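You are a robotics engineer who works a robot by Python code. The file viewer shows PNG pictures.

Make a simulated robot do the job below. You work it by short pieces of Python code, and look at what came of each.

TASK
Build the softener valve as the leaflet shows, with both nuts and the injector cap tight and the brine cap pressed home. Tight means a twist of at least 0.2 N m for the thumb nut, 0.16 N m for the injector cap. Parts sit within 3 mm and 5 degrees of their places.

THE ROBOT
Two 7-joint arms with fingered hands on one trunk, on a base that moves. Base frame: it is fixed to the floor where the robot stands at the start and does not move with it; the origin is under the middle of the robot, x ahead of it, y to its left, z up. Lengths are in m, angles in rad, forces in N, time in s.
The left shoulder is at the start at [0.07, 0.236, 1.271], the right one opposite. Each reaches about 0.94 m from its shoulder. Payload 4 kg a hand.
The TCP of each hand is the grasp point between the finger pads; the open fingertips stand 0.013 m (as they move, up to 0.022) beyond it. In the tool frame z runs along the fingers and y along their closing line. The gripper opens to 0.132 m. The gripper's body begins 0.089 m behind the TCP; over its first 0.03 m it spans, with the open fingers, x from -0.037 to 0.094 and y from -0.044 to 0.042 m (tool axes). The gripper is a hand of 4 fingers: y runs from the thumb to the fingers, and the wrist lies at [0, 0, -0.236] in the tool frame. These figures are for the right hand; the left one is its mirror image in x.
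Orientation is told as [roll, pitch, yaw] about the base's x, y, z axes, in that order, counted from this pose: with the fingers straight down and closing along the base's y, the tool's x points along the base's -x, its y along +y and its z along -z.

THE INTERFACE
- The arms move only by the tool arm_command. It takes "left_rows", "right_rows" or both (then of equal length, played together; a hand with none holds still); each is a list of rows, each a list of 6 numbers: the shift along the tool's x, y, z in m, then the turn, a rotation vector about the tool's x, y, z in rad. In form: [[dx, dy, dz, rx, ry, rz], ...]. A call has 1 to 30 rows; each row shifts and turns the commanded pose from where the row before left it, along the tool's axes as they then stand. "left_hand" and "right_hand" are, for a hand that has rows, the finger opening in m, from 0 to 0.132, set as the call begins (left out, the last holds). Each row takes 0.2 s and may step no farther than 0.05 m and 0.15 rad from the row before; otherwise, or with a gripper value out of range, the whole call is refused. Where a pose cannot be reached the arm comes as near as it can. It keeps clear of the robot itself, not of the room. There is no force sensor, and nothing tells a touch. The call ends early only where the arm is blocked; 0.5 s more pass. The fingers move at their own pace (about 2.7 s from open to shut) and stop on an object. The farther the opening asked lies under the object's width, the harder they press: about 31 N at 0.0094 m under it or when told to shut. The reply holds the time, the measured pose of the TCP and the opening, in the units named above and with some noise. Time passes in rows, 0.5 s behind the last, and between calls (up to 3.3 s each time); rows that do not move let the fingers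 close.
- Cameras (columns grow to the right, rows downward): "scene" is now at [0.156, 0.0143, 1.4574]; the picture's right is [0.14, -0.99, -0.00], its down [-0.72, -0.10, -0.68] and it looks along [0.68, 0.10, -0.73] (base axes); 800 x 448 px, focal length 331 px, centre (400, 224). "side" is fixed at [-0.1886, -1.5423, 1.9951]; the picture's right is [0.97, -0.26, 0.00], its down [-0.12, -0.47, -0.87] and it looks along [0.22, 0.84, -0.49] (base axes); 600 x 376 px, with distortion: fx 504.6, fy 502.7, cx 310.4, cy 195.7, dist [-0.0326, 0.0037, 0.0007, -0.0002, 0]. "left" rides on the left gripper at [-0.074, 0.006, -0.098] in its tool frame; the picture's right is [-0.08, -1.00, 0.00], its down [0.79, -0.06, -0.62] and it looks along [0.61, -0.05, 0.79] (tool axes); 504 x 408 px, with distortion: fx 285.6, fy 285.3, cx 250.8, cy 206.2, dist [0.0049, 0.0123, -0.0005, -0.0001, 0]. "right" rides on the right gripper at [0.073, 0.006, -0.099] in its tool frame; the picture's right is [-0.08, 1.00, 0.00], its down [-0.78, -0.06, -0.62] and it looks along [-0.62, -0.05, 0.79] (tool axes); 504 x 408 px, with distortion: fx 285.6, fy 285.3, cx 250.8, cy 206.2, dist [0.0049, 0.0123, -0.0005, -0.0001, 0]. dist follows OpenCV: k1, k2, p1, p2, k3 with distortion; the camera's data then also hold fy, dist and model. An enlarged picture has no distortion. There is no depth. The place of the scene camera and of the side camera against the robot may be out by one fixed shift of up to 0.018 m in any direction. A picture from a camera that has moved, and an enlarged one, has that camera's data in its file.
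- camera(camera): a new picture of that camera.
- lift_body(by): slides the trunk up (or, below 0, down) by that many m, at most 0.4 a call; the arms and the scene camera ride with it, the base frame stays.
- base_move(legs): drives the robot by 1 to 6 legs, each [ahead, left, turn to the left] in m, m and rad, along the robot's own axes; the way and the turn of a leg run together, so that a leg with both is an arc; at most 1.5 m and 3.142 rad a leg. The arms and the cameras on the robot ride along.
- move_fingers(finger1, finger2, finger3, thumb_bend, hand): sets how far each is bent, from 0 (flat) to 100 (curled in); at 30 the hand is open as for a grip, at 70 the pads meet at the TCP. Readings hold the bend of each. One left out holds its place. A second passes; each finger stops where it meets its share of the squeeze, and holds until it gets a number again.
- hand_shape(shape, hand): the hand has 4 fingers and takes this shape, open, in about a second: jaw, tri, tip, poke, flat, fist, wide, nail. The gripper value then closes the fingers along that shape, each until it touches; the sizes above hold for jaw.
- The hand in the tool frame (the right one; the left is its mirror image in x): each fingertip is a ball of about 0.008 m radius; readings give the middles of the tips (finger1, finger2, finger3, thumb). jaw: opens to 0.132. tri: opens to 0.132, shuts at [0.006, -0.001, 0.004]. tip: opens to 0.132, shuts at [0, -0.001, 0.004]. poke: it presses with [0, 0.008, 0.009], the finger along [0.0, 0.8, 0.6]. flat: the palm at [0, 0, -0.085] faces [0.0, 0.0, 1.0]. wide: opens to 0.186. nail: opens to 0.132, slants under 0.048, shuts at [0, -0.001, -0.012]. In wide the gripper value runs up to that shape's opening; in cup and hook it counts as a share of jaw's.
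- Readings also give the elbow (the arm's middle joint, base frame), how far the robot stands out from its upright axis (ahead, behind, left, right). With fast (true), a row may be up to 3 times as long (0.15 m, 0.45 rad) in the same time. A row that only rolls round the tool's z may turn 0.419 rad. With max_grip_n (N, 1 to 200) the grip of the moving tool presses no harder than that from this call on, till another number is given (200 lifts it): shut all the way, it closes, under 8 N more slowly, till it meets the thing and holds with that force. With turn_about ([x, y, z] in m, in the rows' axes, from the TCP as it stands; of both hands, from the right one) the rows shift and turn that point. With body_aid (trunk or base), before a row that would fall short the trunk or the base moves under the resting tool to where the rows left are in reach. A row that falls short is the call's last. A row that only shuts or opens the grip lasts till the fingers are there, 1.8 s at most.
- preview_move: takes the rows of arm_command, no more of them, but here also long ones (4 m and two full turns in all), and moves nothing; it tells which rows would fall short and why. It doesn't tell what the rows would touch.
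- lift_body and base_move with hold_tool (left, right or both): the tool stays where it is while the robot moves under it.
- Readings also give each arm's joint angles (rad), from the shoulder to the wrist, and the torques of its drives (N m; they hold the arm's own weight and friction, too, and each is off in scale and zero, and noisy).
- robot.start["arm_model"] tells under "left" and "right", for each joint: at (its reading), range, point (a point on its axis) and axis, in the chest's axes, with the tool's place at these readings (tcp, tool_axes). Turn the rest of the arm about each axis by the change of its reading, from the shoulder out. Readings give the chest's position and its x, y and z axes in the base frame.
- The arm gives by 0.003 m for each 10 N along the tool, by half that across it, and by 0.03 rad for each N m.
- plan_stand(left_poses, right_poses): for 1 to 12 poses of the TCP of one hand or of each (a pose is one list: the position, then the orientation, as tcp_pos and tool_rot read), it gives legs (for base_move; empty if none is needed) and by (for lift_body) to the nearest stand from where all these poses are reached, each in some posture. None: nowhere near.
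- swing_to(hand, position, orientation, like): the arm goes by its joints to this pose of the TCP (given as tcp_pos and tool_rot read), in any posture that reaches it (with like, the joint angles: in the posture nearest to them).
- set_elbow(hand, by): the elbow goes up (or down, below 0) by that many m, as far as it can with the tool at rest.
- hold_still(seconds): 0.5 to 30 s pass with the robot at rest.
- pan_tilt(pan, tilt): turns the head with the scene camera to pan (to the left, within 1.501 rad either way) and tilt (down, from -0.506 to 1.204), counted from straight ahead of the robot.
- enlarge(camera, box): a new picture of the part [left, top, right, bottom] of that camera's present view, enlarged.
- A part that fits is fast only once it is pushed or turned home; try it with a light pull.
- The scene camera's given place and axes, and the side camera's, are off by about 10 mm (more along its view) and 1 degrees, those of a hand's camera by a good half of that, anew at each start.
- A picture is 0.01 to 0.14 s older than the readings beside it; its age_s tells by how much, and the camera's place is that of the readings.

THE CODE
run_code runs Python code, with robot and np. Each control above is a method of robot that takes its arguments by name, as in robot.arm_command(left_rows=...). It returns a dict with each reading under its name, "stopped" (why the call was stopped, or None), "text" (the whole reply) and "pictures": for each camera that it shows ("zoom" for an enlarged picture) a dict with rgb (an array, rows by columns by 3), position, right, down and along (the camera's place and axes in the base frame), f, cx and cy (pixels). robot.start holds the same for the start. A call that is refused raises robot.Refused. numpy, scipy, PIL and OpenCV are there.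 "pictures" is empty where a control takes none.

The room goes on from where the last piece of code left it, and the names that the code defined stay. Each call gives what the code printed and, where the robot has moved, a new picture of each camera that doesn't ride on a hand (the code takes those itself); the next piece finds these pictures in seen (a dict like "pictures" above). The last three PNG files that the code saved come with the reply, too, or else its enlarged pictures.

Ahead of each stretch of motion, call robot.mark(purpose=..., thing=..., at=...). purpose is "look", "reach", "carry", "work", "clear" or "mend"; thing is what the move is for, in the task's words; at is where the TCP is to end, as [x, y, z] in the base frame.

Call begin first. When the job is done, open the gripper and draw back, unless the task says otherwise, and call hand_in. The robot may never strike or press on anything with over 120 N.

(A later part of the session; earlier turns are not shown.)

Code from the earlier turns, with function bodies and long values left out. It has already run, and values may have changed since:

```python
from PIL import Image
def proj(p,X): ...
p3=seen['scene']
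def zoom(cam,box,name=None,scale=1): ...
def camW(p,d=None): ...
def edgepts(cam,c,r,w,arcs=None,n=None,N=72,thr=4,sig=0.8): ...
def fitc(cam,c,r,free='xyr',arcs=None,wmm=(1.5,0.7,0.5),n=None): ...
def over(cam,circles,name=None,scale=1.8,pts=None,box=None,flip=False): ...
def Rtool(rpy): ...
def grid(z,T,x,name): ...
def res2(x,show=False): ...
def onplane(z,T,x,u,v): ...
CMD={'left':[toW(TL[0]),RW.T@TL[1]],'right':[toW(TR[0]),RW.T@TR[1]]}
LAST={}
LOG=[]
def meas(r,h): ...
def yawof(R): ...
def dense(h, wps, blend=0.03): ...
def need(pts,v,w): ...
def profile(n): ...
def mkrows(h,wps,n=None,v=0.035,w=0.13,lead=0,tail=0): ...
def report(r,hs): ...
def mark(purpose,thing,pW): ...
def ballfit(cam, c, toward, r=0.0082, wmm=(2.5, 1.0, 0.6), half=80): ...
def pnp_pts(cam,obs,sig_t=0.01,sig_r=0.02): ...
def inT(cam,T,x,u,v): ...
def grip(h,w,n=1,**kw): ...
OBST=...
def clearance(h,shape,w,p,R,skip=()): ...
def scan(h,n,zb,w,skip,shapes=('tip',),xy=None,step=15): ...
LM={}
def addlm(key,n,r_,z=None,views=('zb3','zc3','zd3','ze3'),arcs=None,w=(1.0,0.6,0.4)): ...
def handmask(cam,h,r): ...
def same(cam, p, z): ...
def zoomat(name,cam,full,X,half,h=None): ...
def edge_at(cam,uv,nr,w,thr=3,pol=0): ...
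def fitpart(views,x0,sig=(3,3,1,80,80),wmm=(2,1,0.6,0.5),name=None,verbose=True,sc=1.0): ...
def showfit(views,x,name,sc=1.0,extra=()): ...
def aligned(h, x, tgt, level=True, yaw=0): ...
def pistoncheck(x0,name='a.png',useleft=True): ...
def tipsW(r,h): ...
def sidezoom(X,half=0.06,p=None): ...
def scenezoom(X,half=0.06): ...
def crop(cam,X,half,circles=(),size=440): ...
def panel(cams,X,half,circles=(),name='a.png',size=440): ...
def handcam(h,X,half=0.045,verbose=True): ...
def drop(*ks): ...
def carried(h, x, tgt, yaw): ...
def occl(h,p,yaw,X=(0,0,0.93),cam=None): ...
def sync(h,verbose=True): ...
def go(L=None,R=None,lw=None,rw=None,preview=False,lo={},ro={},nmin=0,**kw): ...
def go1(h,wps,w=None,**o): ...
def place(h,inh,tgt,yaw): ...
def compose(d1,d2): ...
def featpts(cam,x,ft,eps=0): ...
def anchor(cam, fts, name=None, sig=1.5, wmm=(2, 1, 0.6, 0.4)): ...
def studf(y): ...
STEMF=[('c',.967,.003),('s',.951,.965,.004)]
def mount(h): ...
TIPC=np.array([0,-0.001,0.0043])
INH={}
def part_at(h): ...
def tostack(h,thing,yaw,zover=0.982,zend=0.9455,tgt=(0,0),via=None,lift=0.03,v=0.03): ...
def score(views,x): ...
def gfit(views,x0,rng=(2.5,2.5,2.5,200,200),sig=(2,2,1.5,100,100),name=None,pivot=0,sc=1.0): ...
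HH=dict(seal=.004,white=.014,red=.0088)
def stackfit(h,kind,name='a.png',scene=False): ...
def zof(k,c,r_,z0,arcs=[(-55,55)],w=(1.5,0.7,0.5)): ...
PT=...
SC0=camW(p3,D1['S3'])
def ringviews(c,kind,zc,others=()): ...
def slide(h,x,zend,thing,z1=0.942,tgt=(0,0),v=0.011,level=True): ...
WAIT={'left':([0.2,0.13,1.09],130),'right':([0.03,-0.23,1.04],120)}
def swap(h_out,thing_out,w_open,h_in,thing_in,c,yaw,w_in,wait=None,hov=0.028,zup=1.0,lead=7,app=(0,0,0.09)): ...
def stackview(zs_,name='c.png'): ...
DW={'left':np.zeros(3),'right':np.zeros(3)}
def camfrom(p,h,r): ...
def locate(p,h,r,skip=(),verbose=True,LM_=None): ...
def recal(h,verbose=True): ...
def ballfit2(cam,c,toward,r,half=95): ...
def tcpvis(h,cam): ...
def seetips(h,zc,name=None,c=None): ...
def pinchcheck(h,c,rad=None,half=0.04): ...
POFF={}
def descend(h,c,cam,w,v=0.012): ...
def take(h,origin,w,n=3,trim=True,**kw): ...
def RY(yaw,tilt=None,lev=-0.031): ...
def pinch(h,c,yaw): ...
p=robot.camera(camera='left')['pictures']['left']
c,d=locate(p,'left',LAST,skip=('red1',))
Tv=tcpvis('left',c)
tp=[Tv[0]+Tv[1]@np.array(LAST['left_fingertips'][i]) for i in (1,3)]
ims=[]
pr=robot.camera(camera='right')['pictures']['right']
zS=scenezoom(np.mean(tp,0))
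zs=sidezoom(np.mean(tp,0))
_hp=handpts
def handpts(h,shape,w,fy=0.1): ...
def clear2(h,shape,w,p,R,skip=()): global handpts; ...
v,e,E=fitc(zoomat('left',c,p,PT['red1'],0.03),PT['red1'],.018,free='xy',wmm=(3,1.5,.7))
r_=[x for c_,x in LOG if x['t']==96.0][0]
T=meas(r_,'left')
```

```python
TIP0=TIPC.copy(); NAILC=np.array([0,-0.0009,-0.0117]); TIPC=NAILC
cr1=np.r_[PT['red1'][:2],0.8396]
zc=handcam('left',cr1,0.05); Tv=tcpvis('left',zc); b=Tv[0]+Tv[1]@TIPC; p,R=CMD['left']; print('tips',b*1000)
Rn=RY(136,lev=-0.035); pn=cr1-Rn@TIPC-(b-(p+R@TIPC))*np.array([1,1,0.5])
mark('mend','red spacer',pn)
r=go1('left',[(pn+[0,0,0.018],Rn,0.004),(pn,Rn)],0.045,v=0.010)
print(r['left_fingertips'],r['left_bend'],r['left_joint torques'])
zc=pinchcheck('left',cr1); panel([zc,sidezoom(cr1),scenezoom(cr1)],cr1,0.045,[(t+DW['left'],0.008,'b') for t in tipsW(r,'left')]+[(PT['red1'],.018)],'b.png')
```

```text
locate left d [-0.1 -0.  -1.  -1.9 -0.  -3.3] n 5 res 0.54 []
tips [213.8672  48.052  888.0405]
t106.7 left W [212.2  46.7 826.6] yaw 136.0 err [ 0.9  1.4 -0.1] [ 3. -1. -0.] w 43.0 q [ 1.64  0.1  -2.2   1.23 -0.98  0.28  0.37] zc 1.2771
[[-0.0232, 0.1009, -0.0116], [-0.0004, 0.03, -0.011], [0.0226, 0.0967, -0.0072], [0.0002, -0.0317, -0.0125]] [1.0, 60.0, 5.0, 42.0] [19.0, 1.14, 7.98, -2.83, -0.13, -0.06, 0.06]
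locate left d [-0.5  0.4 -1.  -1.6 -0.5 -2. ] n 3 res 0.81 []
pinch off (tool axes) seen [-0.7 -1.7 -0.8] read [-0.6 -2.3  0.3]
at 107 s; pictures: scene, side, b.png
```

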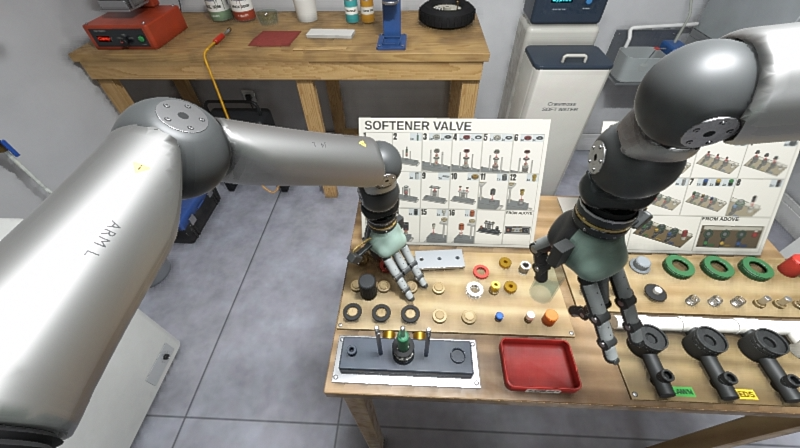

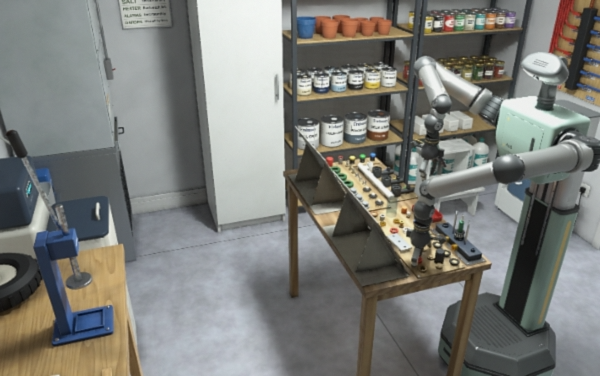

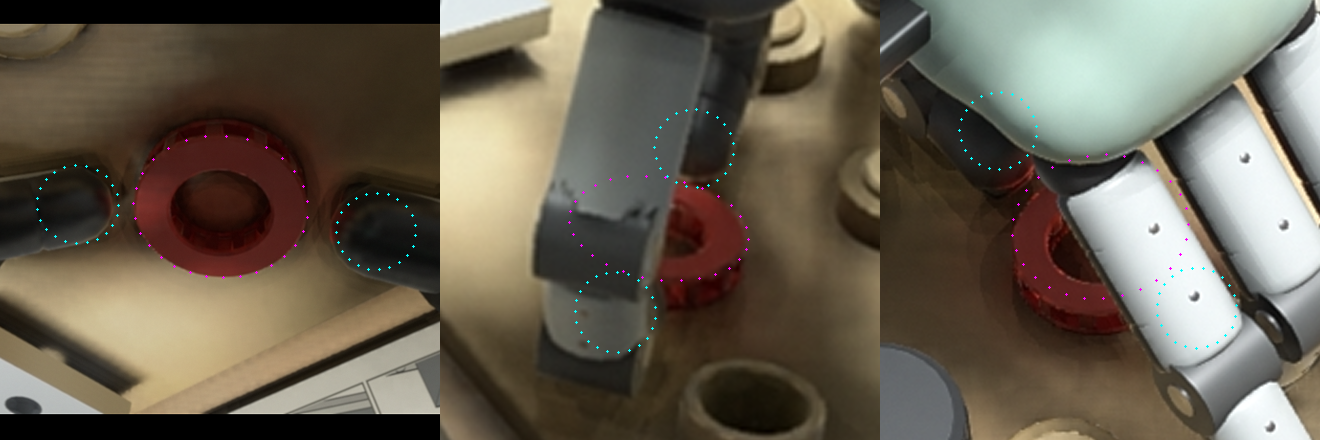

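```python
def scenezoom(X,half=0.06):
    u,v=proj(SC0,X)[0]; s=max(37.5,SC0['f']*half/np.dot(np.array(X)-SC0['position'],SC0['along']))
    z=zoom('scene',[u-s*1.786,v-s,u+s*1.786,v+s]); q=same(SC0,None,z)
    dz=z['position'][2]-p3['position'][2]; q['position']=SC0['position']+[0,0,dz if abs(dz)>0.0015 else 0]; return q
p,R=CMD['left']
r=go1('left',[(p+R@np.array([0.0005,0.0015,0.002]),R)],v=0.01); print(r['left_joint torques'],r['left_fingertips'])
POFF['left']=np.zeros(3)
r=take('left',np.r_[cr1[:2],0.8294],0.0,n=1,max_grip_n=5); print(r['left_bend'],r['left_fingertips'],r['left_joint torques'])
zc=handcam('left',cr1,0.04); im=crop(zc,cr1,0.038,[(PT['red1'],.018)],600); Image.fromarray((255*(im/255.)**0.6).astype(np.uint8)).save('b.png')
```

```text
t107.4 left W [209.   44.3 826.6] yaw 135.9 err [-1.5  0.5  1.9] [ 5. -5. -1.] w 43.1 q [ 1.63  0.1  -2.2   1.23 -0.98  0.28  0.38] zc 1.2772
[17.63, -0.59, 7.28, -3.53, 0.06, 0.04, 0.07] [[-0.0232, 0.1009, -0.0116], [-0.0004, 0.03, -0.011], [0.0234, 0.1026, -0.0117], [0.0002, -0.0317, -0.0125]]
t108.5 left W [208.9  43.8 826.3] yaw 135.9 err [-1.7 -0.   1.6] [ 5. -2. -2.] w 32.3 q [ 1.63  0.1  -2.2   1.23 -0.98  0.28  0.37] zc 1.2771
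  tips [[-0.9, 22.9, -10.8], [0.0, -27.3, -12.7]]
[6.0, 66.0, 6.0, 46.0] [[-0.0228, 0.0966, -0.0069], [-0.0009, 0.0229, -0.0108], [0.0234, 0.099, -0.0092], [0.0, -0.0273, -0.0127]] [17.9, 0.87, 7.17, -3.32, -0.1, -0.06, 0.04]
locate left d [ 2.3  0.9 -0.6 -0.8  0.1  1. ] n 2 res 0.26 []
at 108 s; pictures: scene, side, b.png
```

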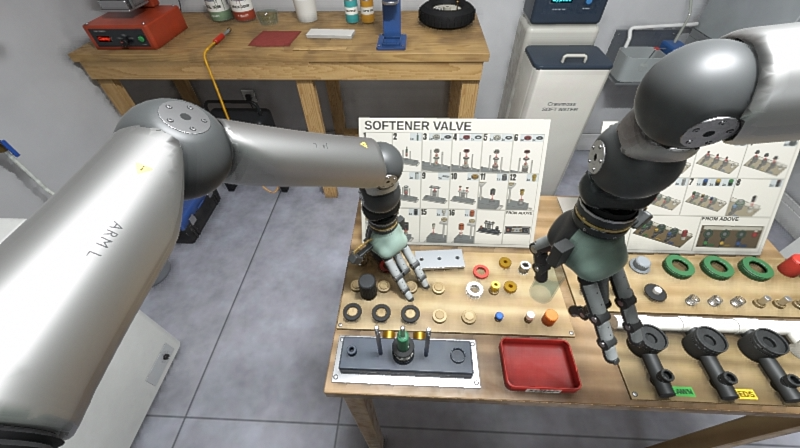

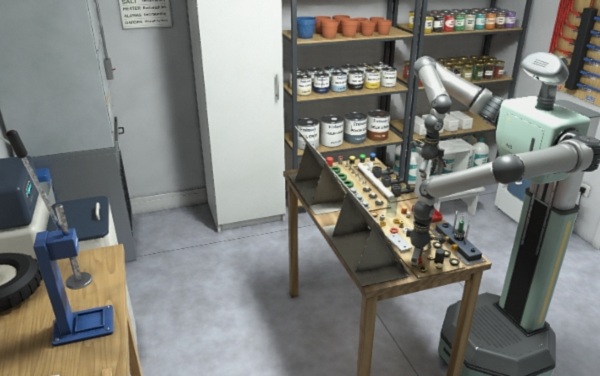

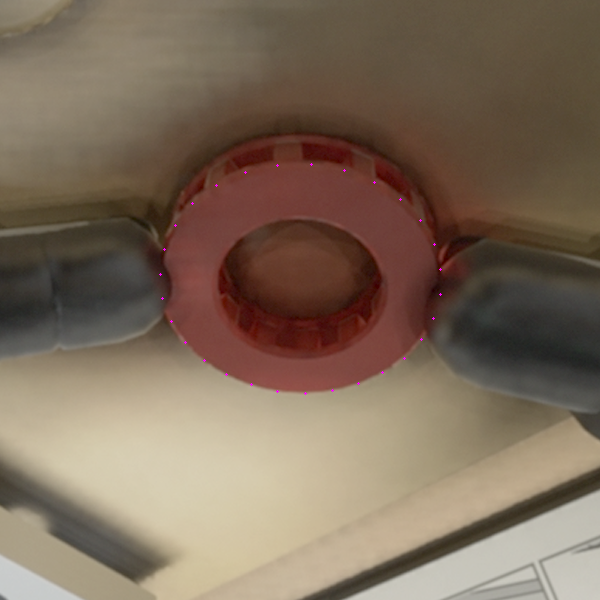

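```python
p,R=CMD['left']; mark('carry','red spacer',p+[0,0,0.035])
r=go1('left',[(p+[0,0,0.035],R)],v=0.008); print(r['left_bend'],r['left_fingertips'])
drop('red1')
c=part_at('left'); zc=handcam('left',c,0.04)
x=gfit(ringviews(c,'red',zc,[sidezoom(c)]),[*c,0,0],rng=(3,3,4,150,150),name='b.png')
```

```text
t110.4 left W [211.7  44.7 857.9] yaw 136.0 err [ 1.2  0.9 -1.8] [ 4. -1.  1.] w 30.0 q [ 1.69  0.12 -2.16  1.28 -1.03  0.3   0.38] zc 1.2771
[14.0, 66.0, 21.0, 47.0] [[-0.0225, 0.0882, -0.0003], [-0.0001, 0.022, -0.0114], [0.0227, 0.0836, 0.0018], [-0.0001, -0.0264, -0.0132]]
locate left d [ 0.5  0.9 -1.9 -1.8  0.2 -0.5] n 3 res 0.59 []
global [213.   46.3 861.9  12.2  13.6] 2.85
fit [212.96  46.49 862.34   0.81  15.5 ] sd [0.08 0.1  0.11 6.44 6.91] res [(0.04, 0.07, 38), (-0.04, 0.1, 54), (-0.19, 0.19, 15), (0.29, 0.34, 15), (-0.32, 0.4, 42), (-0.8, 0.8, 12)]
at 110 s; pictures: scene, side, b.png
```

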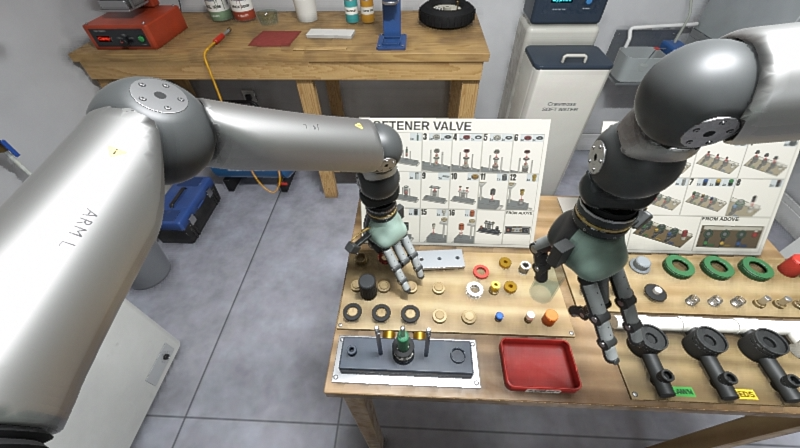

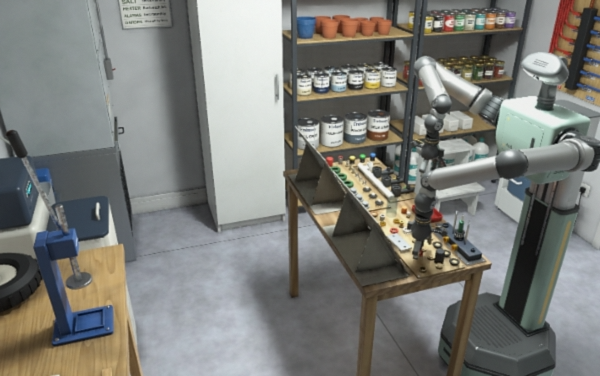

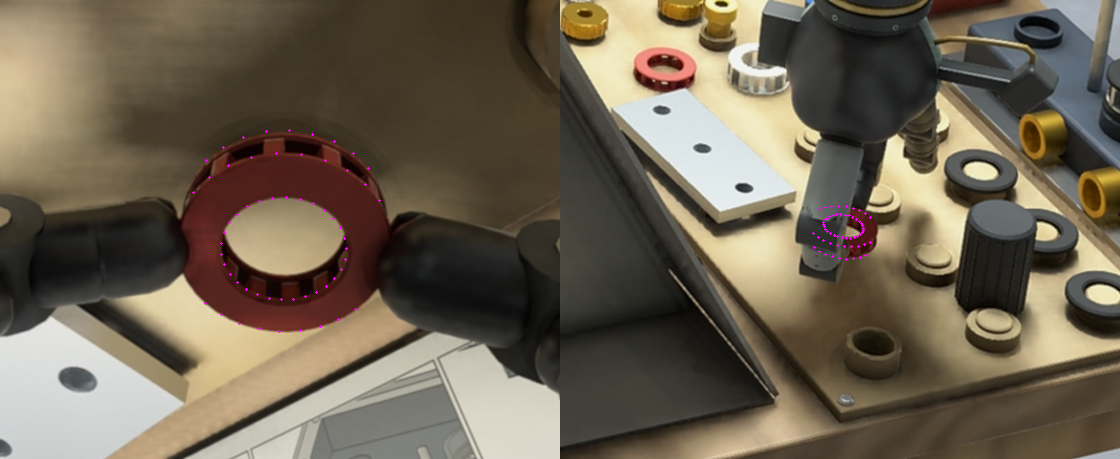

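```python
INH['left']=CMD['left'][1].T@(x[:3]-CMD['left'][0]+[0,0,0.0])
h='left'; wps=[(*place(h,INH[h],[0.19,0.04,0.992],128),0.05),(*place(h,INH[h],[0,0,0.992],105),0.012),place(h,INH[h],[0,0,0.946],104)]
mark('carry','red spacer',wps[-1][0]); r=go1(h,wps,v=0.03); print(r['left_bend'],r['left_fingertips'])
x=stackfit('left','red')
```

```text
t113.9 left W [ -3.9  -0.2 943.4] yaw 104.2 err [-0.4  0.8  0. ] [0. 2. 4.] w 30.0 q [ 1.91  0.2  -1.98  2.12 -1.1   0.14  0.51] zc 1.2748
[14.0, 66.0, 21.0, 47.0] [[-0.0225, 0.0882, -0.0003], [-0.0001, 0.022, -0.0114], [0.0227, 0.0836, 0.0018], [-0.0001, -0.0264, -0.0132]]
locate left d [ 0.7  0.2 -0.2 -0.3 -0.2  0.5] n 10 res 0.66 []
anchor shift [-0.17  1.07  1.6 ]
global [ -1.5   0.5 945.9  32.8   5.9] 3.04
fit [ -1.8    1.5  946.99  39.93 -15.66] sd [0.09 0.12 0.11 7.17 5.08] res [(-0.06, 0.1, 36), (-0.07, 0.1, 52), (0.06, 0.63, 33), (-0.07, 0.32, 59), (0.02, 0.32, 14)]
at 114 s; pictures: scene, side, a.png
```

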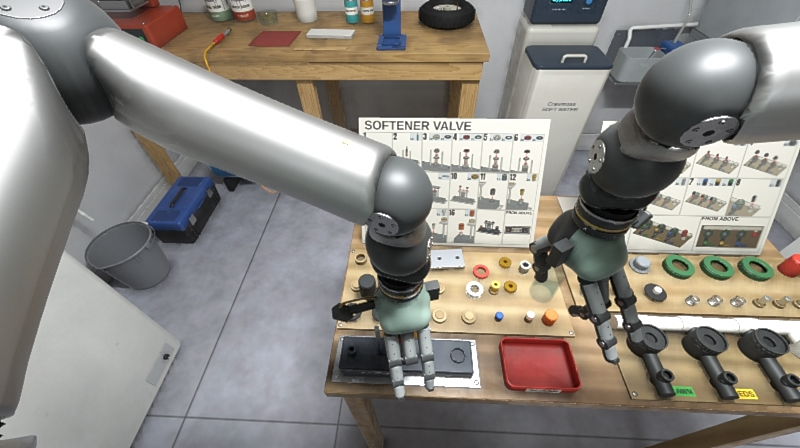

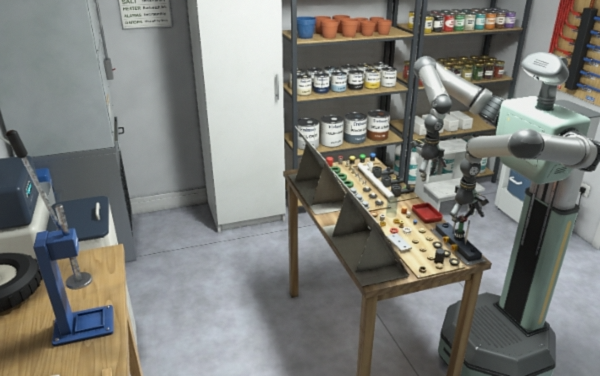

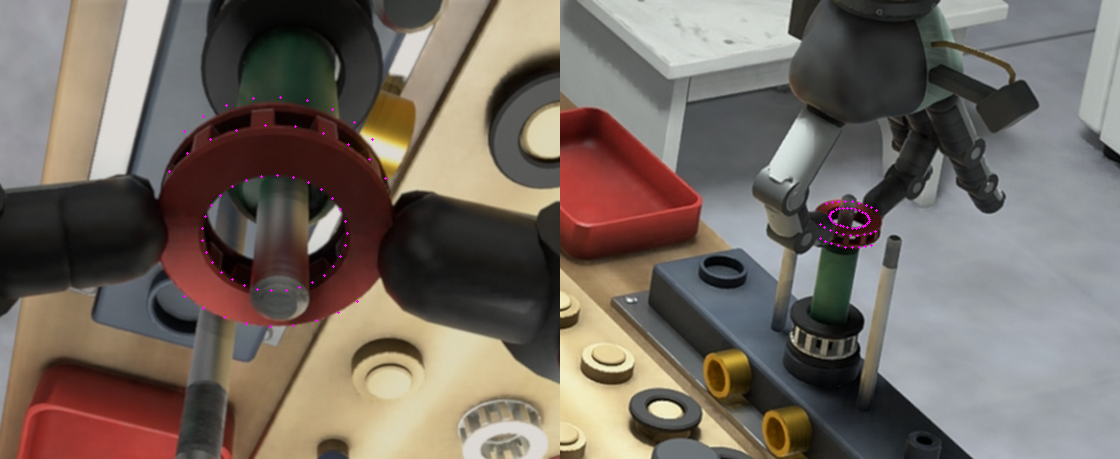

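```python
def anchor(cam,fts,ref,name=None,sig=1.0,wmm=(2,1,.6,.4)):
    x=fitpart([(cam,fts)],[0,0,0,0,0],sig=(sig,sig,sig,1e-3,1e-3),wmm=wmm,name=name,verbose=False)[:3]
    d=np.array(ref)-cam['position']; d/=np.linalg.norm(d); x=x-d*(x@d)
    q=dict(cam); q['position']=cam['position']-x; print('anchor shift',(x*1000).round(2)); return q
HH['red']=0.0077
def stackfit(h,kind,name='a.png',scene=False):
    c=part_at(h); zc=handcam(h,c+[0,0,0.005],0.035); zs=sidezoom(c)
    za=anchor(zc,STEMF,[0,0,.967])
    return gfit(ringviews(c,kind,za,[zs]),[*c,0,0],pivot=HH[kind]*0.7,name=name,sc=0.8)
x=stackfit('left','red',None)
x[3:]*=0.7
r=slide('left',x,0.894,'red spacer')
c=part_at('left'); panel([sidezoom(c)],c+[0,0,0.025],0.06,[(c,0.018),(c+[0,0,.008],0.018),([0,0,.939],0.0075)])
```

```text
locate left d [ 0.7  0.2 -0.1 -0.1  0.3  0.9] n 11 res 1.02 ['b3']
anchor shift [ 0.2  -0.1   0.14]
global [ -1.8   1.1 946.8  35.2  22.1] 3.13
fit [ -1.85   1.44 947.19  31.66   7.68] sd [0.08 0.11 0.1  7.49 5.55] res [(-0.08, 0.11, 37), (0.01, 0.07, 58), (-0.37, 0.37, 15), (0.13, 0.48, 32), (-0.07, 0.48, 60), (-0.01, 0.43, 14)]
t115.7 left W [ -1.9  -2.5 890. ] yaw 104.2 err [-0.4 -0.1 -0.1] [-2.  2.  3.] w 30.0 q [ 1.81  0.15 -2.07  2.07 -1.05  0.    0.48] zc 1.2744
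  tips [[-0.1, 22.0, -11.4], [-0.1, -26.4, -13.2]]
at 116 s; pictures: scene, side, a.png
```

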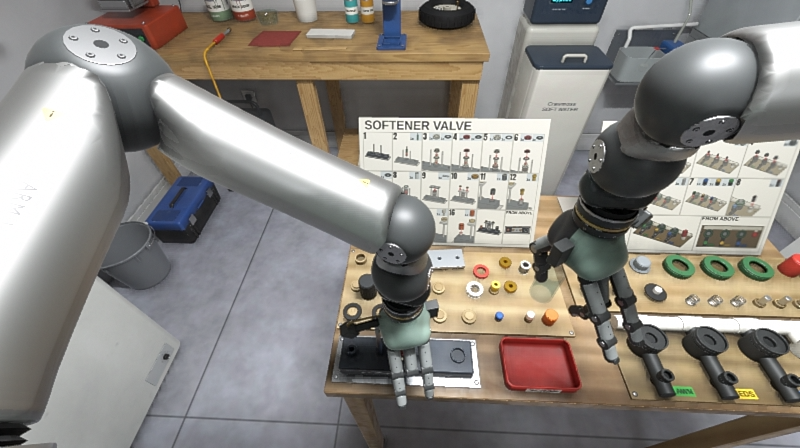

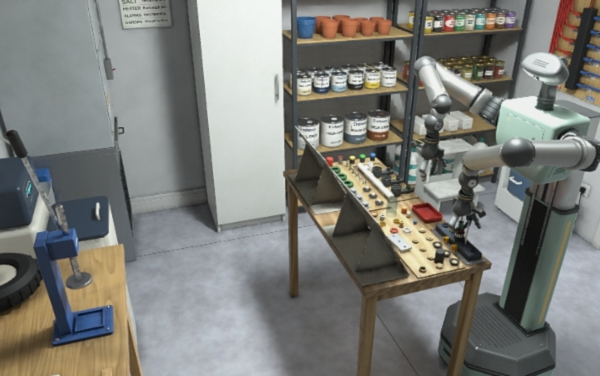

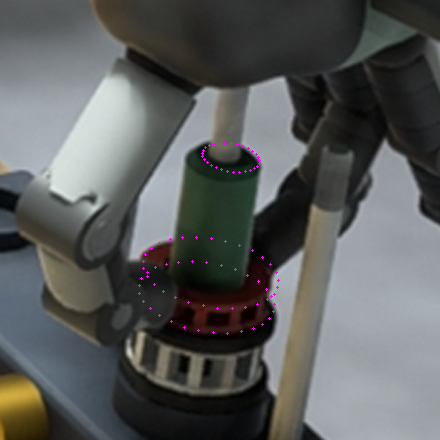

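```python
TIPC=TIP0
def scan2(h,c,w,skip,shape='tip',ys=range(-60,260,10),dz=0.0043,lev=-0.031):
    out=[]
    for y in ys:
        a=clear2(h,shape,w,np.array(c)+[0,0,dz],RY(y,lev=lev),skip); m=min(a)
        if m[0]>=2: out.append('%d:%d/%d%s'%(y,min(a[0][0],20),min(a[1][0],20),m[1][:5] if m[0]<8 else ''))
    print(' '.join(out))
OBST['stack']=(0,0,.02,.899)
for n,zc_,sk,h in (('g3s',.8402,['g3','peg_g3'],'right'),('white2',.8400,['white2','g3'],'right'),('g2s',.8402,['g3','g2','peg_g2','white2'],'left'),('g1s',.8402,['g3','g2','g1','peg_g1'],'left')):
    print(n,end=' '); scan2(h,np.r_[PT[n][:2],zc_],0.046 if n[0]=='g' else 0.043,sk,ys=range(-60,260,5))
print('red2 nail',end=' '); scan2('right',np.r_[PT['red2'][:2],.8396],0.045,['red2','white2','g3'],'nail',ys=range(-60,260,5),dz=-0.0117,lev=-0.035)
print('stack',end=' '); scan2('right',[0,0,.904],0.048,['collar','stack','piston'])
```

```text
g3s 205:3/2e3 210:5/2e3 215:5/2e3 220:2/2e3 250:2/2e3 255:6/4e3
white2 35:3/3peg_g 40:3/3red2 95:3/3red2 100:5/5red2 105:8/3blue 110:11/2blue 115:10/3blue 120:6/7tray 125:7/10tray 130:6/6blue 135:3/3blue 140:4/2blue 145:8/3blue 150:6/6ycup 155:3/3yello 220:5/5red2 225:3/3red2
g2s 20:3/2body 215:3/2peg_w 220:7/2peg_w 225:11/3peg_w 230:11/3peg_w 235:9/2peg_w 240:9/2peg_w 245:9/2peg_w 250:10/2peg_w 255:7/4peg_w
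g1s -60:13/13 -55:15/15 -50:17/17 -45:19/19 -40:17/17 -35:14/14 -30:12/12 -25:9/9 -20:7/7peg_g -15:5/5peg_g -10:3/3peg_g -5:2/2peg_g 0:2/2peg_g 5:2/2peg_g 10:3/3peg_g 15:5/5peg_g 20:6/6peg_g 25:4/4bcap 180:5/5peg_g 185:5/5peg_g 190:6/6peg_g 195:6/3bcap
red2 nail 70:5/13peg_g 75:2/10peg_g
stack -60:13/12 -50:7/6studL -40:2/2studL 40:2/2studL 50:7/6studL 60:13/12 70:18/17 80:20/20 90:20/20 100:20/20 110:18/17 120:13/13 130:7/7studR 140:3/2studR 220:2/2studR 230:7/6studR 240:13/12 250:18/17
at 116 s; pictures: none, as the robot has not moved
```

```python
c3=np.r_[PT['g3s'][:2],0.8402]
r=swap('left','red spacer',0.046,'right','seal',c3,212,0.050,app=(0.01,-0.03,0.10),lead=5)
zc=handcam('right',c3,0.05)
stackview([(.8985,.018)])
mark('reach','seal',c3+[0,0,0.004])
r=descend('right',c3,zc,0.047)
zc=pinchcheck('right',c3); panel([zc,scenezoom(c3)],c3,0.04,[(t+DW['right'],0.008,'b') for t in tipsW(r,'right')]+[(c3,.02)],'b.png',size=360)
```

```text
t117.6 left W [ -1.7  -2.4 890.3] yaw 104.2 err [-0.2  0.   0.2] [-2.  0.  3.] w 44.2 q [ 1.81  0.16 -2.07  2.07 -1.05  0.    0.48] zc 1.2744
  tips [[-22.7, 100.6, -10.7], [0.0, 31.0, -11.8], [22.6, 100.9, -10.9], [-1.0, -32.7, -13.0]] [3.0, 59.0, 2.0, 42.0]
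t123.4 left W [ 199.5  131.2 1089.4] yaw 129.8 err [-0.5  1.2 -0.6] [-2. -1. -4.] w 44.2 q [ 2.17  0.35 -2.15  1.52 -1.24  0.6   0.19] zc 1.2751
t123.4 right W [ 89.1 -13.2 873.3] yaw -148.0 err [ 0.  -1.7  0.8] [1. 3. 0.] w 49.2 q [ 1.83  0.04 -2.19  1.75 -0.96  0.15 -1.98] zc 1.2751
locate right d [-0.5 -0.4  0.5  0.7 -3.9  3.8] n 3 res 0.76 []
tips read [ 89.7 -13.3 869.3] seen [ 89.3 -12.3 868.6] aim [ 90.1 -11.  840.2]
t124.8 right W [ 89.9 -10.2 844.6] yaw -148.0 err [ 0.1 -0.3  0.7] [1. 3. 0.] w 47.3 q [ 1.78  0.01 -2.22  1.7  -0.93  0.11 -2.  ] zc 1.2751
locate right d [-0.3 -0.8  0.4  1.4 -1.9  4.3] n 3 res 0.69 []
pinch off (tool axes) seen [ 1.4 -0.9  0.5] read [ 0.7 -0.4 -0.4]
at 125 s; pictures: scene, side, c.png, b.png
```

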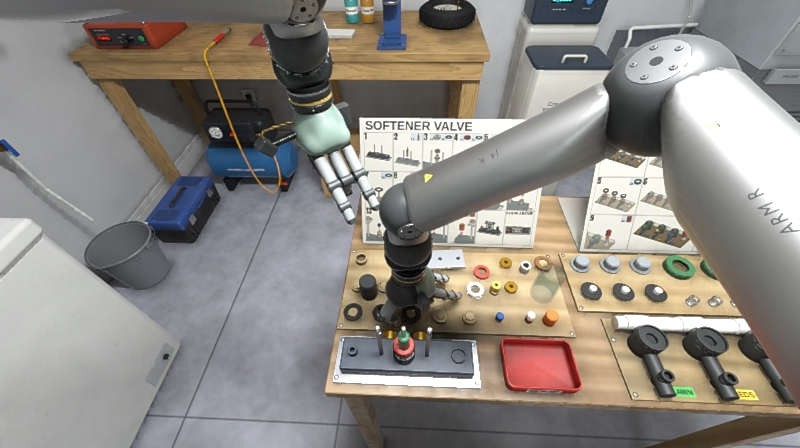

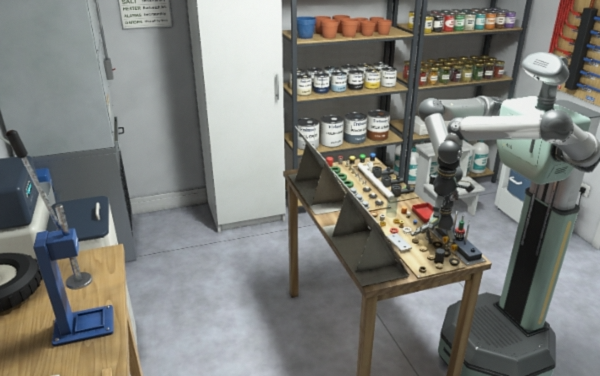

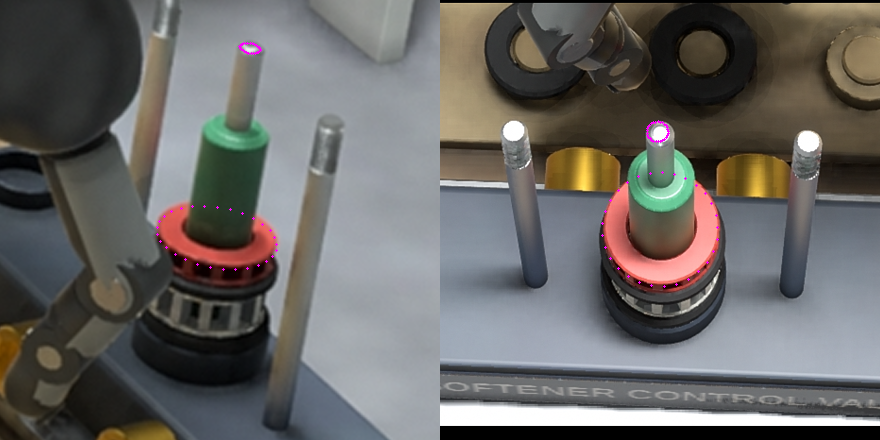

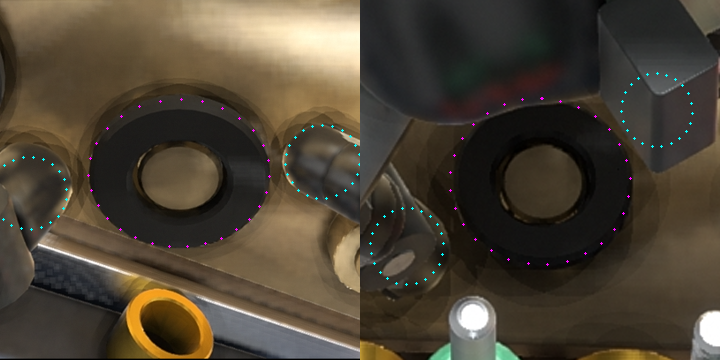

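```python
take('right',np.r_[c3[:2],0.8375],0.0355); OBST.pop('g3')
r=tostack('right','seal',112)
x=stackfit('right','seal')
```

```text
t125.9 right W [ 89.  -10.8 844.4] yaw -148.1 err [-0.2  0.3  0.2] [ 0.  4. -2.] w 35.8 q [ 1.78  0.01 -2.22  1.7  -0.93  0.11 -1.99] zc 1.2751
  tips [[-0.6, 24.4, 5.5], [0.2, -27.9, 3.1]]
t129.9 right W [ -1.4   0.  951.8] yaw 112.0 err [-1.5 -0.9 -0.4] [ 1.  7. -0.] w 36.1 q [ 1.86  0.11 -1.89  2.02 -1.19  0.18 -0.02] zc 1.2751
  tips [[0.3, 26.4, 4.2], [0.4, -28.5, 3.9]]
locate right d [ 0.3 -0.  -0.1  4.9 -7.3 -5.4] n 5 res 0.41 []
anchor shift [0.11 0.2  0.13]
global [  0.6   0.2 944.6  31.  -35. ] 3.11
fit [  0.61  -0.21 945.14  52.16  -2.17] sd [0.11 0.07 0.09 7.92 5.45] res [(-0.04, 0.27, 17), (0.01, 0.07, 17), (0.09, 0.1, 13), (0.05, 0.05, 17), (0.16, 0.16, 16), (0.77, 0.77, 13), (0.13, 0.24, 20), (-0.29, 0.33, 19)]
at 130 s; pictures: scene, side, a.png
```

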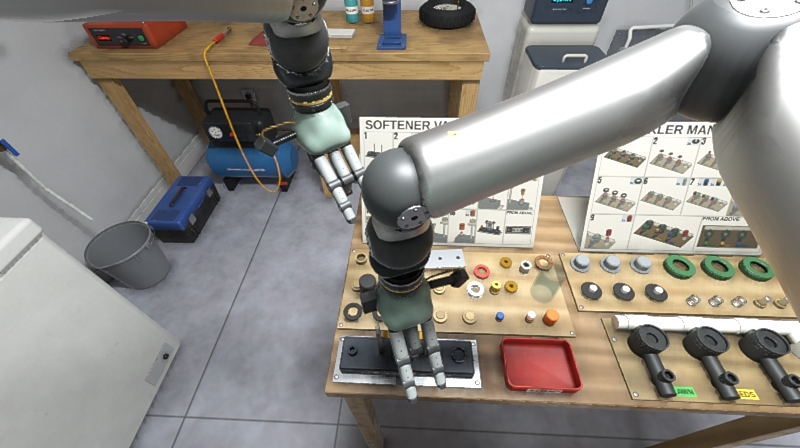

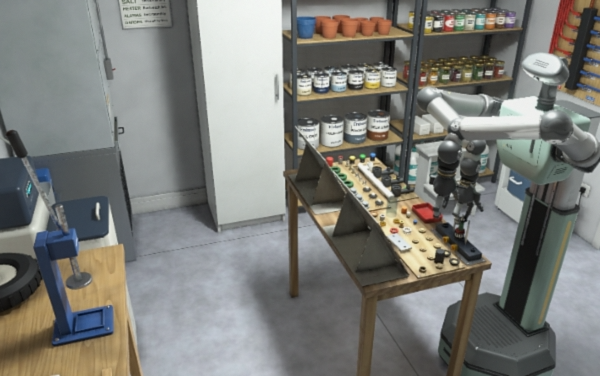

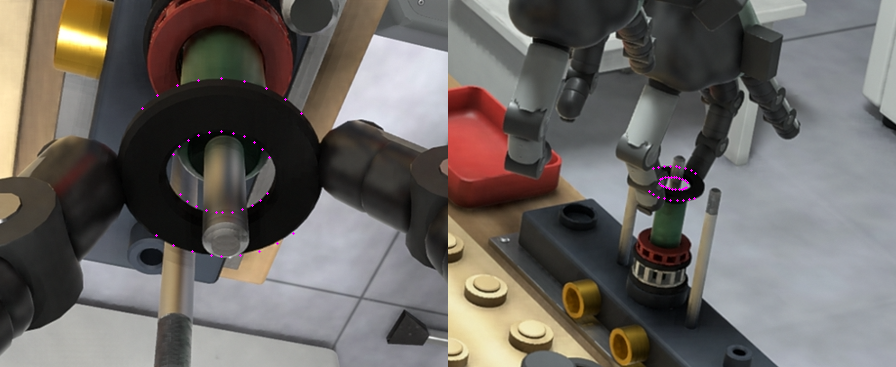

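```python
def onward(h,thing_out,w_open,thing_in,c,yaw,w_in,hov=0.028,zup=0.995,app=(0,0,0.09),R_=None):
    p,R=CMD[h]; mark('clear',thing_out,np.r_[p[:2],zup]); grip(h,w_open,n=2)
    hv=pinch(h,np.array(c)+[0,0,hov],yaw); mark('reach',thing_in,hv[0]); y0=yawof(R); dy=(yaw-y0+180)%360-180
    a=hv[0]+np.array(app); a[2]=max(a[2],zup-0.01)
    return go1(h,[(np.r_[p[:2],max(zup,p[2]+0.02)],R,0.02),(a,RY(y0+dy*0.9),0.04),hv],w_in,v=0.033)
r=slide('right',x,0.9035,'seal',level=False)
cw2=np.r_[PT['white2'][:2],0.840]
r=onward('right','seal',0.048,'white spacer',cw2,124,0.046)
zc=handcam('right',cw2,0.05)
stackview([(.905,.019)])
mark('reach','white spacer',cw2+[0,0,0.004])
r=descend('right',cw2,zc,0.043); print(r['right_joint torques'])
zc=pinchcheck('right',cw2); panel([zc,sidezoom(cw2)],cw2,0.04,[(t+DW['right'],0.008,'b') for t in tipsW(r,'right')]+[(PT['white2'],.018)],'b.png',size=360)
```

```text
t131.6 right W [  0.6   1.3 909.9] yaw 112.1 err [ 1.2  0.1 -0.6] [-2.  5.  3.] w 36.1 q [ 1.78  0.09 -1.95  1.98 -1.16  0.09 -0.04] zc 1.2751
  tips [[0.3, 26.4, 4.2], [0.4, -28.5, 3.9]]
t133.1 right W [  0.4   1.4 910.2] yaw 112.1 err [ 1.   0.3 -0.3] [-2.  5.  3.] w 46.9 q [ 1.78  0.09 -1.95  1.98 -1.16  0.09 -0.04] zc 1.2751
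  tips [[23.4, 101.3, -11.3], [0.1, 31.6, 5.5], [-22.8, 101.8, -11.8], [0.6, -32.9, 3.9]] [2.0, 56.0, 1.0, 56.0]
t136.6 right W [ 149.8 -150.2  871.3] yaw 123.7 err [-0.3 -0.7 -1. ] [ 4.  1. -5.] w 45.3 q [ 1.78  0.4  -2.17  1.71 -1.05  0.14 -0.84] zc 1.2741
locate right d [ 0.2  1.5 -0.9  7.2 -3.6 -1.2] n 12 res 0.64 []
tips read [ 151.4 -149.5  867.3] seen [ 151.8 -149.5  868.5] aim [ 152.3 -149.3  840. ]
t137.8 right W [ 151.8 -149.6  844.3] yaw 123.7 err [ 1.  -0.2  0.1] [ 4.  1. -5.] w 42.5 q [ 1.73  0.39 -2.19  1.66 -1.02  0.11 -0.86] zc 1.2741
[19.73, 0.79, 7.48, -0.19, -0.12, 0.0, 0.18]
locate right d [ 0.7  1.  -0.   6.7 -3.1 -0.8] n 11 res 0.67 ['g3p']
pinch off (tool axes) seen [ 0.1 -0.8 -0.5] read [ 0.2 -1.1 -0.4]
at 138 s; pictures: scene, side, c.png, b.png
```

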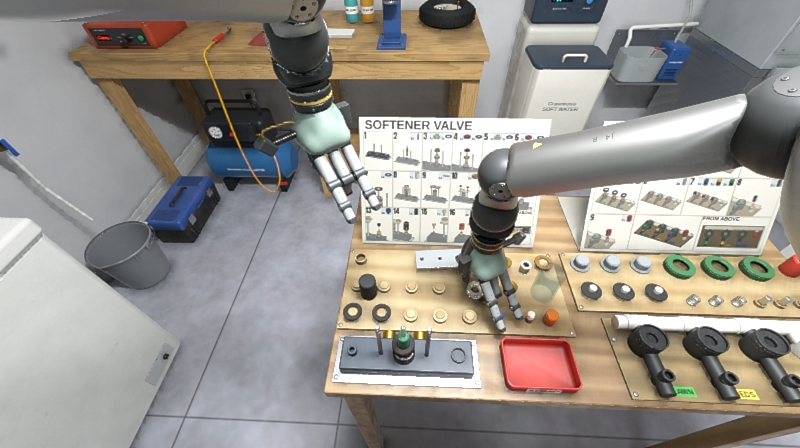

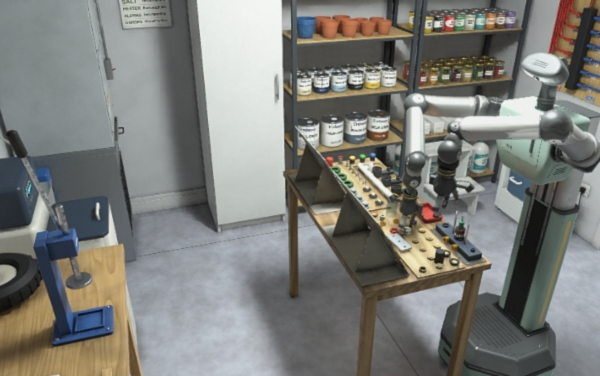

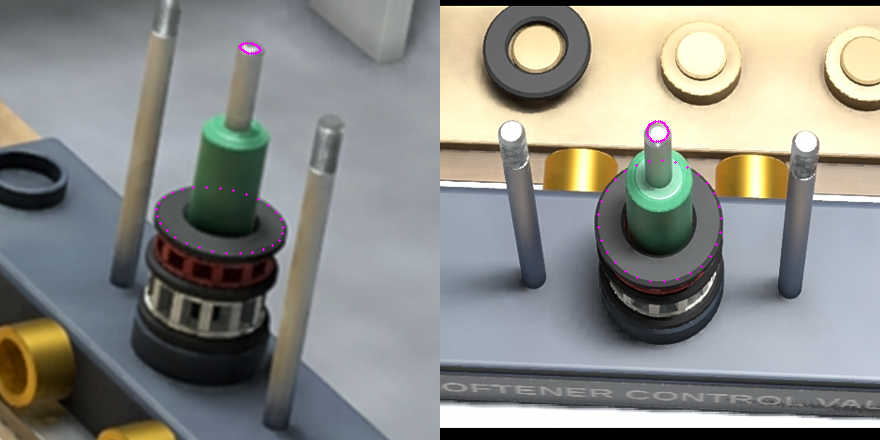

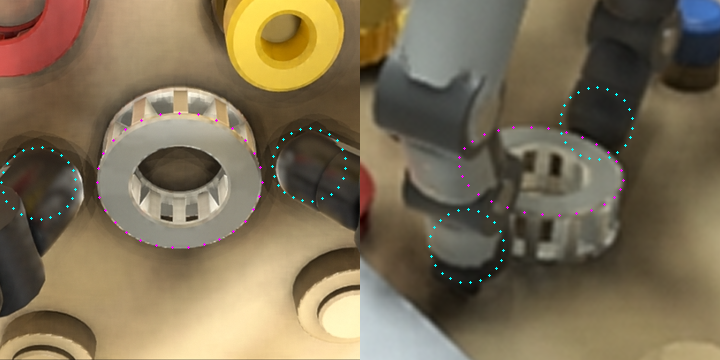

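```python
POFF['right'][2]=0
r=take('right',np.r_[cw2[:2],0.8298],0.031,max_grip_n=8); print(r['right_bend'])
t=np.array(r['right_fingertips']); gap=t[1,1]-t[3,1]-0.016; print('gap',gap)
if gap>0.0318:
    drop('white2'); r=tostack('right','white spacer',110); print(r['right_bend'])
    x=stackfit('right','white')
else:
    zc=handcam('right',cw2,0.04); panel([zc],cw2,0.04,[],'a.png')
```

```text
t139.3 right W [ 150.5 -149.6  842.7] yaw 123.7 err [ 0.5  0.1 -1.5] [ 4.  1. -6.] w 32.2 q [ 1.73  0.39 -2.19  1.67 -1.02  0.11 -0.85] zc 1.2741
  tips [[0.1, 23.4, 4.7], [0.3, -25.0, 2.6]]
[16.0, 61.0, 14.0, 60.0]
gap 0.0324
t142.8 right W [ -3.9   0.4 959.4] yaw 110.1 err [-1.5  0.2 -0.5] [1. 3. 2.] w 31.3 q [ 1.86  0.12 -1.86  2.04 -1.21  0.18  0.03] zc 1.2761
  tips [[0.1, 23.4, 4.7], [-0.1, -26.2, 3.8]]
[12.0, 61.0, 12.0, 60.0]
locate right d [ 0.2 -0.2 -0.9  4.7 -3.9 -4.4] n 5 res 1.19 ['e2']
anchor shift [-0.09  0.01  0.02]
global [ -1.7  -0.5 946.2 -10.3   6.7] 3.16
fit [ -1.45  -0.78 946.71 -15.67   7.33] sd [0.1  0.09 0.08 7.76 5.22] res [(0.03, 0.11, 37), (0.01, 0.08, 57), (0.03, 0.03, 17), (0.03, 0.55, 34), (0.24, 0.5, 52), (0.8, 0.84, 16)]
at 143 s; pictures: scene, side, a.png
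```

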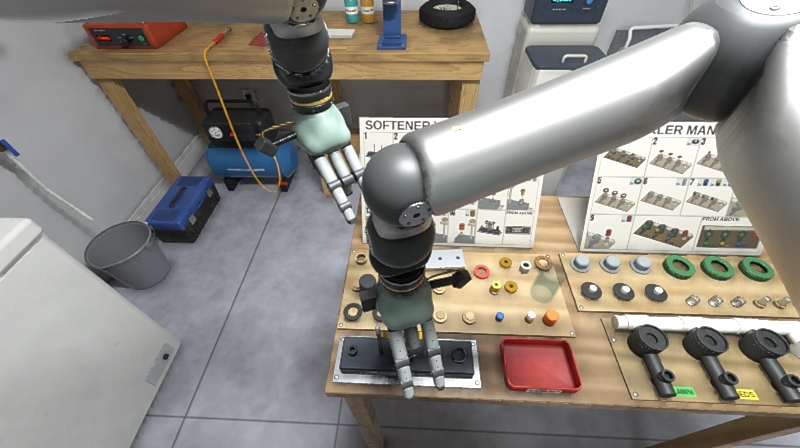

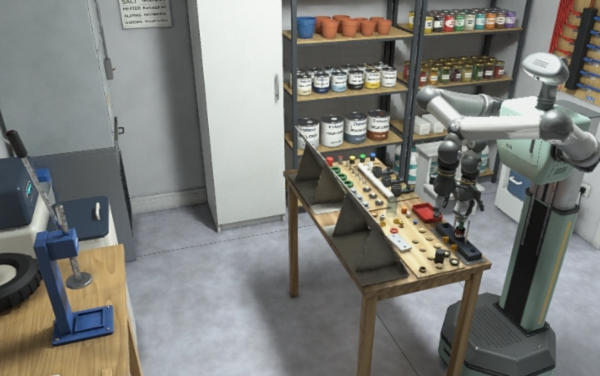

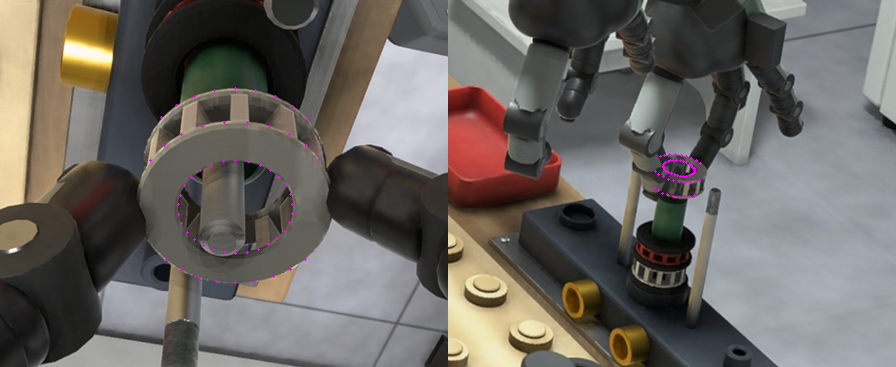

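```python
x[:3]=[-0.00145,-0.0005,0.9463]
r=slide('right',x,0.9075,'white spacer')
OBST['stack']=(0,0,.02,.918)
c2=np.r_[PT['g2s'][:2],0.8402]
print(clear2('left','tip',0.047,c2+[0,0,.0043],RY(228),['g2','peg_g2']))
mark('reach','seal',c2); robot.hand_shape(shape='tip',hand='left')
WAIT['right']=([0.10,-0.22,1.03],90)
r=swap('right','white spacer',0.044,'left','seal',c2,228,0.050,app=(0.02,0.02,0.13),lead=4)
zc=handcam('left',c2,0.05)
stackview([(.9175,.018)])
mark('reach','seal',c2+[0,0,0.004])
r=descend('left',c2,zc,0.047)
zc=pinchcheck('left',c2); panel([zc,scenezoom(c2)],c2,0.04,[(t+DW['left'],0.008,'b') for t in tipsW(r,'left')]+[(c2,.02)],'b.png',size=360)
```

```text
t144.7 right W [ -1.    1.5 920.5] yaw 110.1 err [-0.3  0.9 -0.6] [-1. -4.  1.] w 31.9 q [ 1.8   0.1  -1.93  2.   -1.16  0.11 -0.01] zc 1.2757
  tips [[0.0, 24.0, 4.6], [-0.2, -24.9, 3.2]]
[(12, 'peg_white1'), (5, 'peg_white1')]
t147.1 right W [ -1.    1.6 920.7] yaw 110.1 err [-0.3  1.  -0.4] [ 1. -3.  1.] w 43.2 q [ 1.8   0.1  -1.93  2.   -1.16  0.11 -0.01] zc 1.2757
  tips [[23.2, 101.5, -11.8], [0.2, 30.2, 6.1], [-23.0, 101.8, -11.1], [-0.4, -32.3, 3.7]] [2.0, 56.0, 2.0, 57.0]
t153.1 left W [ 90.3  50.2 871.4] yaw -132.3 err [ 0.4  1.  -1.1] [ 1.  4. -6.] w 49.7 q [ 1.69  0.34 -2.02  1.85 -1.12 -0.02  2.27] zc 1.2762
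t153.1 right W [  99.9 -218.7 1030. ] yaw 90.2 err [-0.1  1.3  0. ] [-0.  8.  4.] w 43.3 q [ 2.11  0.71 -2.05  2.05 -1.3   0.34 -0.25] zc 1.2762
locate left d [-0.8  0.3  0.5  0.7 -1.3  1.2] n 2 res 0.15 []
tips read [ 89.6  49.9 868.1] seen [ 90.6  49.7 867.8] aim [ 90.2  49.4 840.2]
t154.5 left W [ 91.2  50.2 844.2] yaw -132.3 err [ 1.4  1.4 -0.6] [ 1.  4. -6.] w 47.1 q [ 1.64  0.32 -2.04  1.81 -1.09 -0.06  2.24] zc 1.2762
locate left d [-0.2  1.   0.4 -0.6 -0.5  0.2] n 2 res 0.13 []
pinch off (tool axes) seen [ 1.7  0.  -1. ] read [ 0.6 -0.1 -0.7]
at 155 s; pictures: scene, side, c.png, b.png
```

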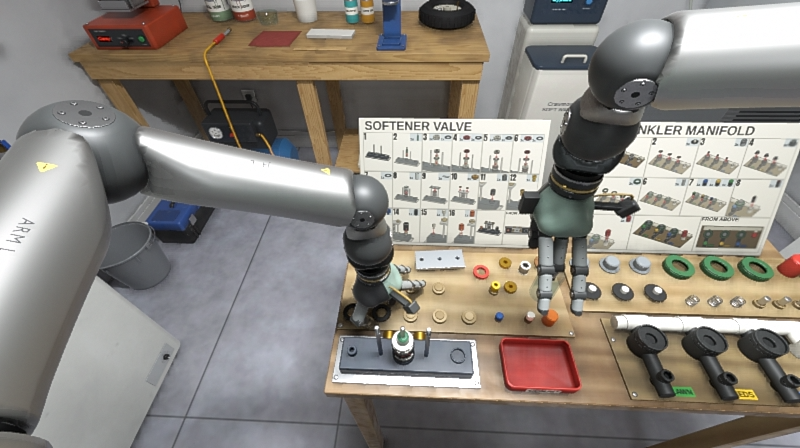

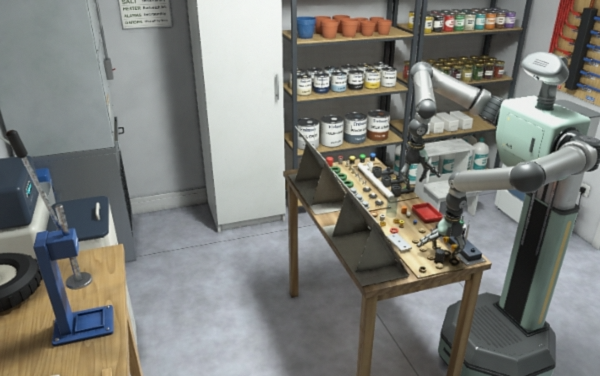

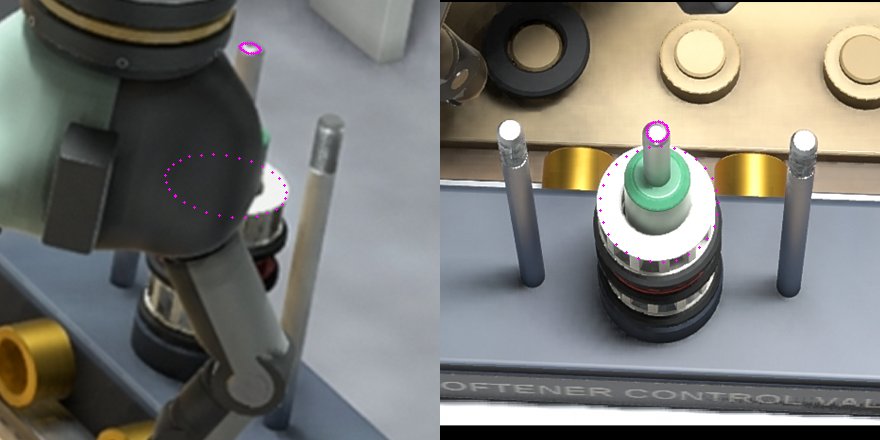

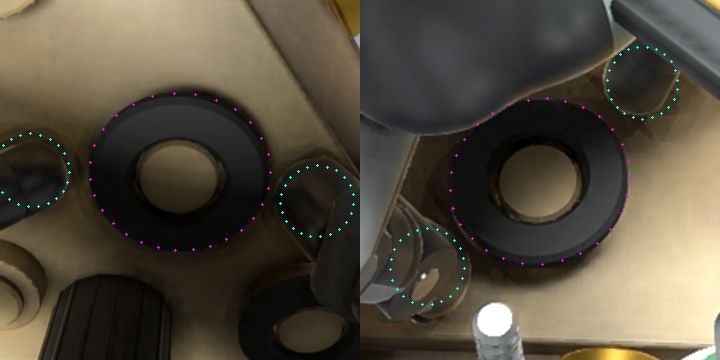

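```python
r=take('left',np.r_[c2[:2],0.8375],0.0355,max_grip_n=10); OBST.pop('g2'); print(r['left_bend'])
print(clear2('left','tip',0.048,np.array([0,0,.9275]),RY(225),['collar','stack','piston']))
r=tostack('left','seal',225,lift=0.05)
def stackfit(h,kind,name='a.png',scene=False,side=True):
    c=part_at(h); zc=handcam(h,c+[0,0,0.005],0.035); o=([sidezoom(c)] if side else [])
    if scene:
        zS=scenezoom(c); o.append(anchor(zS,[('o',[0,y,0],('c',.9664,.003)) for y in (.0418,-.042)]+[('c',.967,.003)],[0,0,.967]))
    za=anchor(zc,STEMF,[0,0,.967])
    return gfit(ringviews(c,kind,za,o),[*c,0,0],pivot=HH[kind]*0.7,name=name,sc=0.8)
x=stackfit('left','seal',scene=True)
```

```text
t155.6 left W [ 88.9  49.6 845.9] yaw -132.3 err [0.  1.8 1.9] [ 1.  4. -6.] w 36.2 q [ 1.64  0.32 -2.04  1.81 -1.09 -0.06  2.25] zc 1.2762
  tips [[0.1, 24.7, 5.1], [-0.1, -26.4, 3.6]]
[5.0, 60.0, 6.0, 59.0]
[(17, 'studR'), (17, 'studR')]
t158.5 left W [ -1.1  -1.1 951.7] yaw -134.8 err [ 0.3  0.4 -0.3] [3. 4. 3.] w 35.3 q [ 1.88  0.24 -1.89  2.16 -1.19  0.09  2.64] zc 1.2696
  tips [[0.4, 25.8, 5.9], [0.2, -27.9, 4.6]]
locate left d [ 0.9  0.4  0.7 -2.4 -3.  -2.7] n 7 res 1.71 ['e3', 'b1']
anchor shift [-0.47  0.66 -0.2 ]
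anchor shift [0.15 0.09 0.13]
global [ -0.4  -1.1 944.1 -40.2 -28. ] 3.13
fit [ -0.59  -0.97 944.49   3.41   3.26] sd [0.07 0.08 0.06 5.95 6.19] res [(0.06, 0.06, 16), (0.25, 0.25, 17), (0.21, 0.21, 9), (0.28, 0.28, 14), (0.07, 0.08, 17), (0.33, 0.33, 15), (0.07, 0.11, 21), (0.08, 0.14, 20), (-0.07, 0.13, 16), (0.05, 0.34, 14), (0.17, 0.32, 7)]
at 158 s; pictures: scene, side, a.png
```

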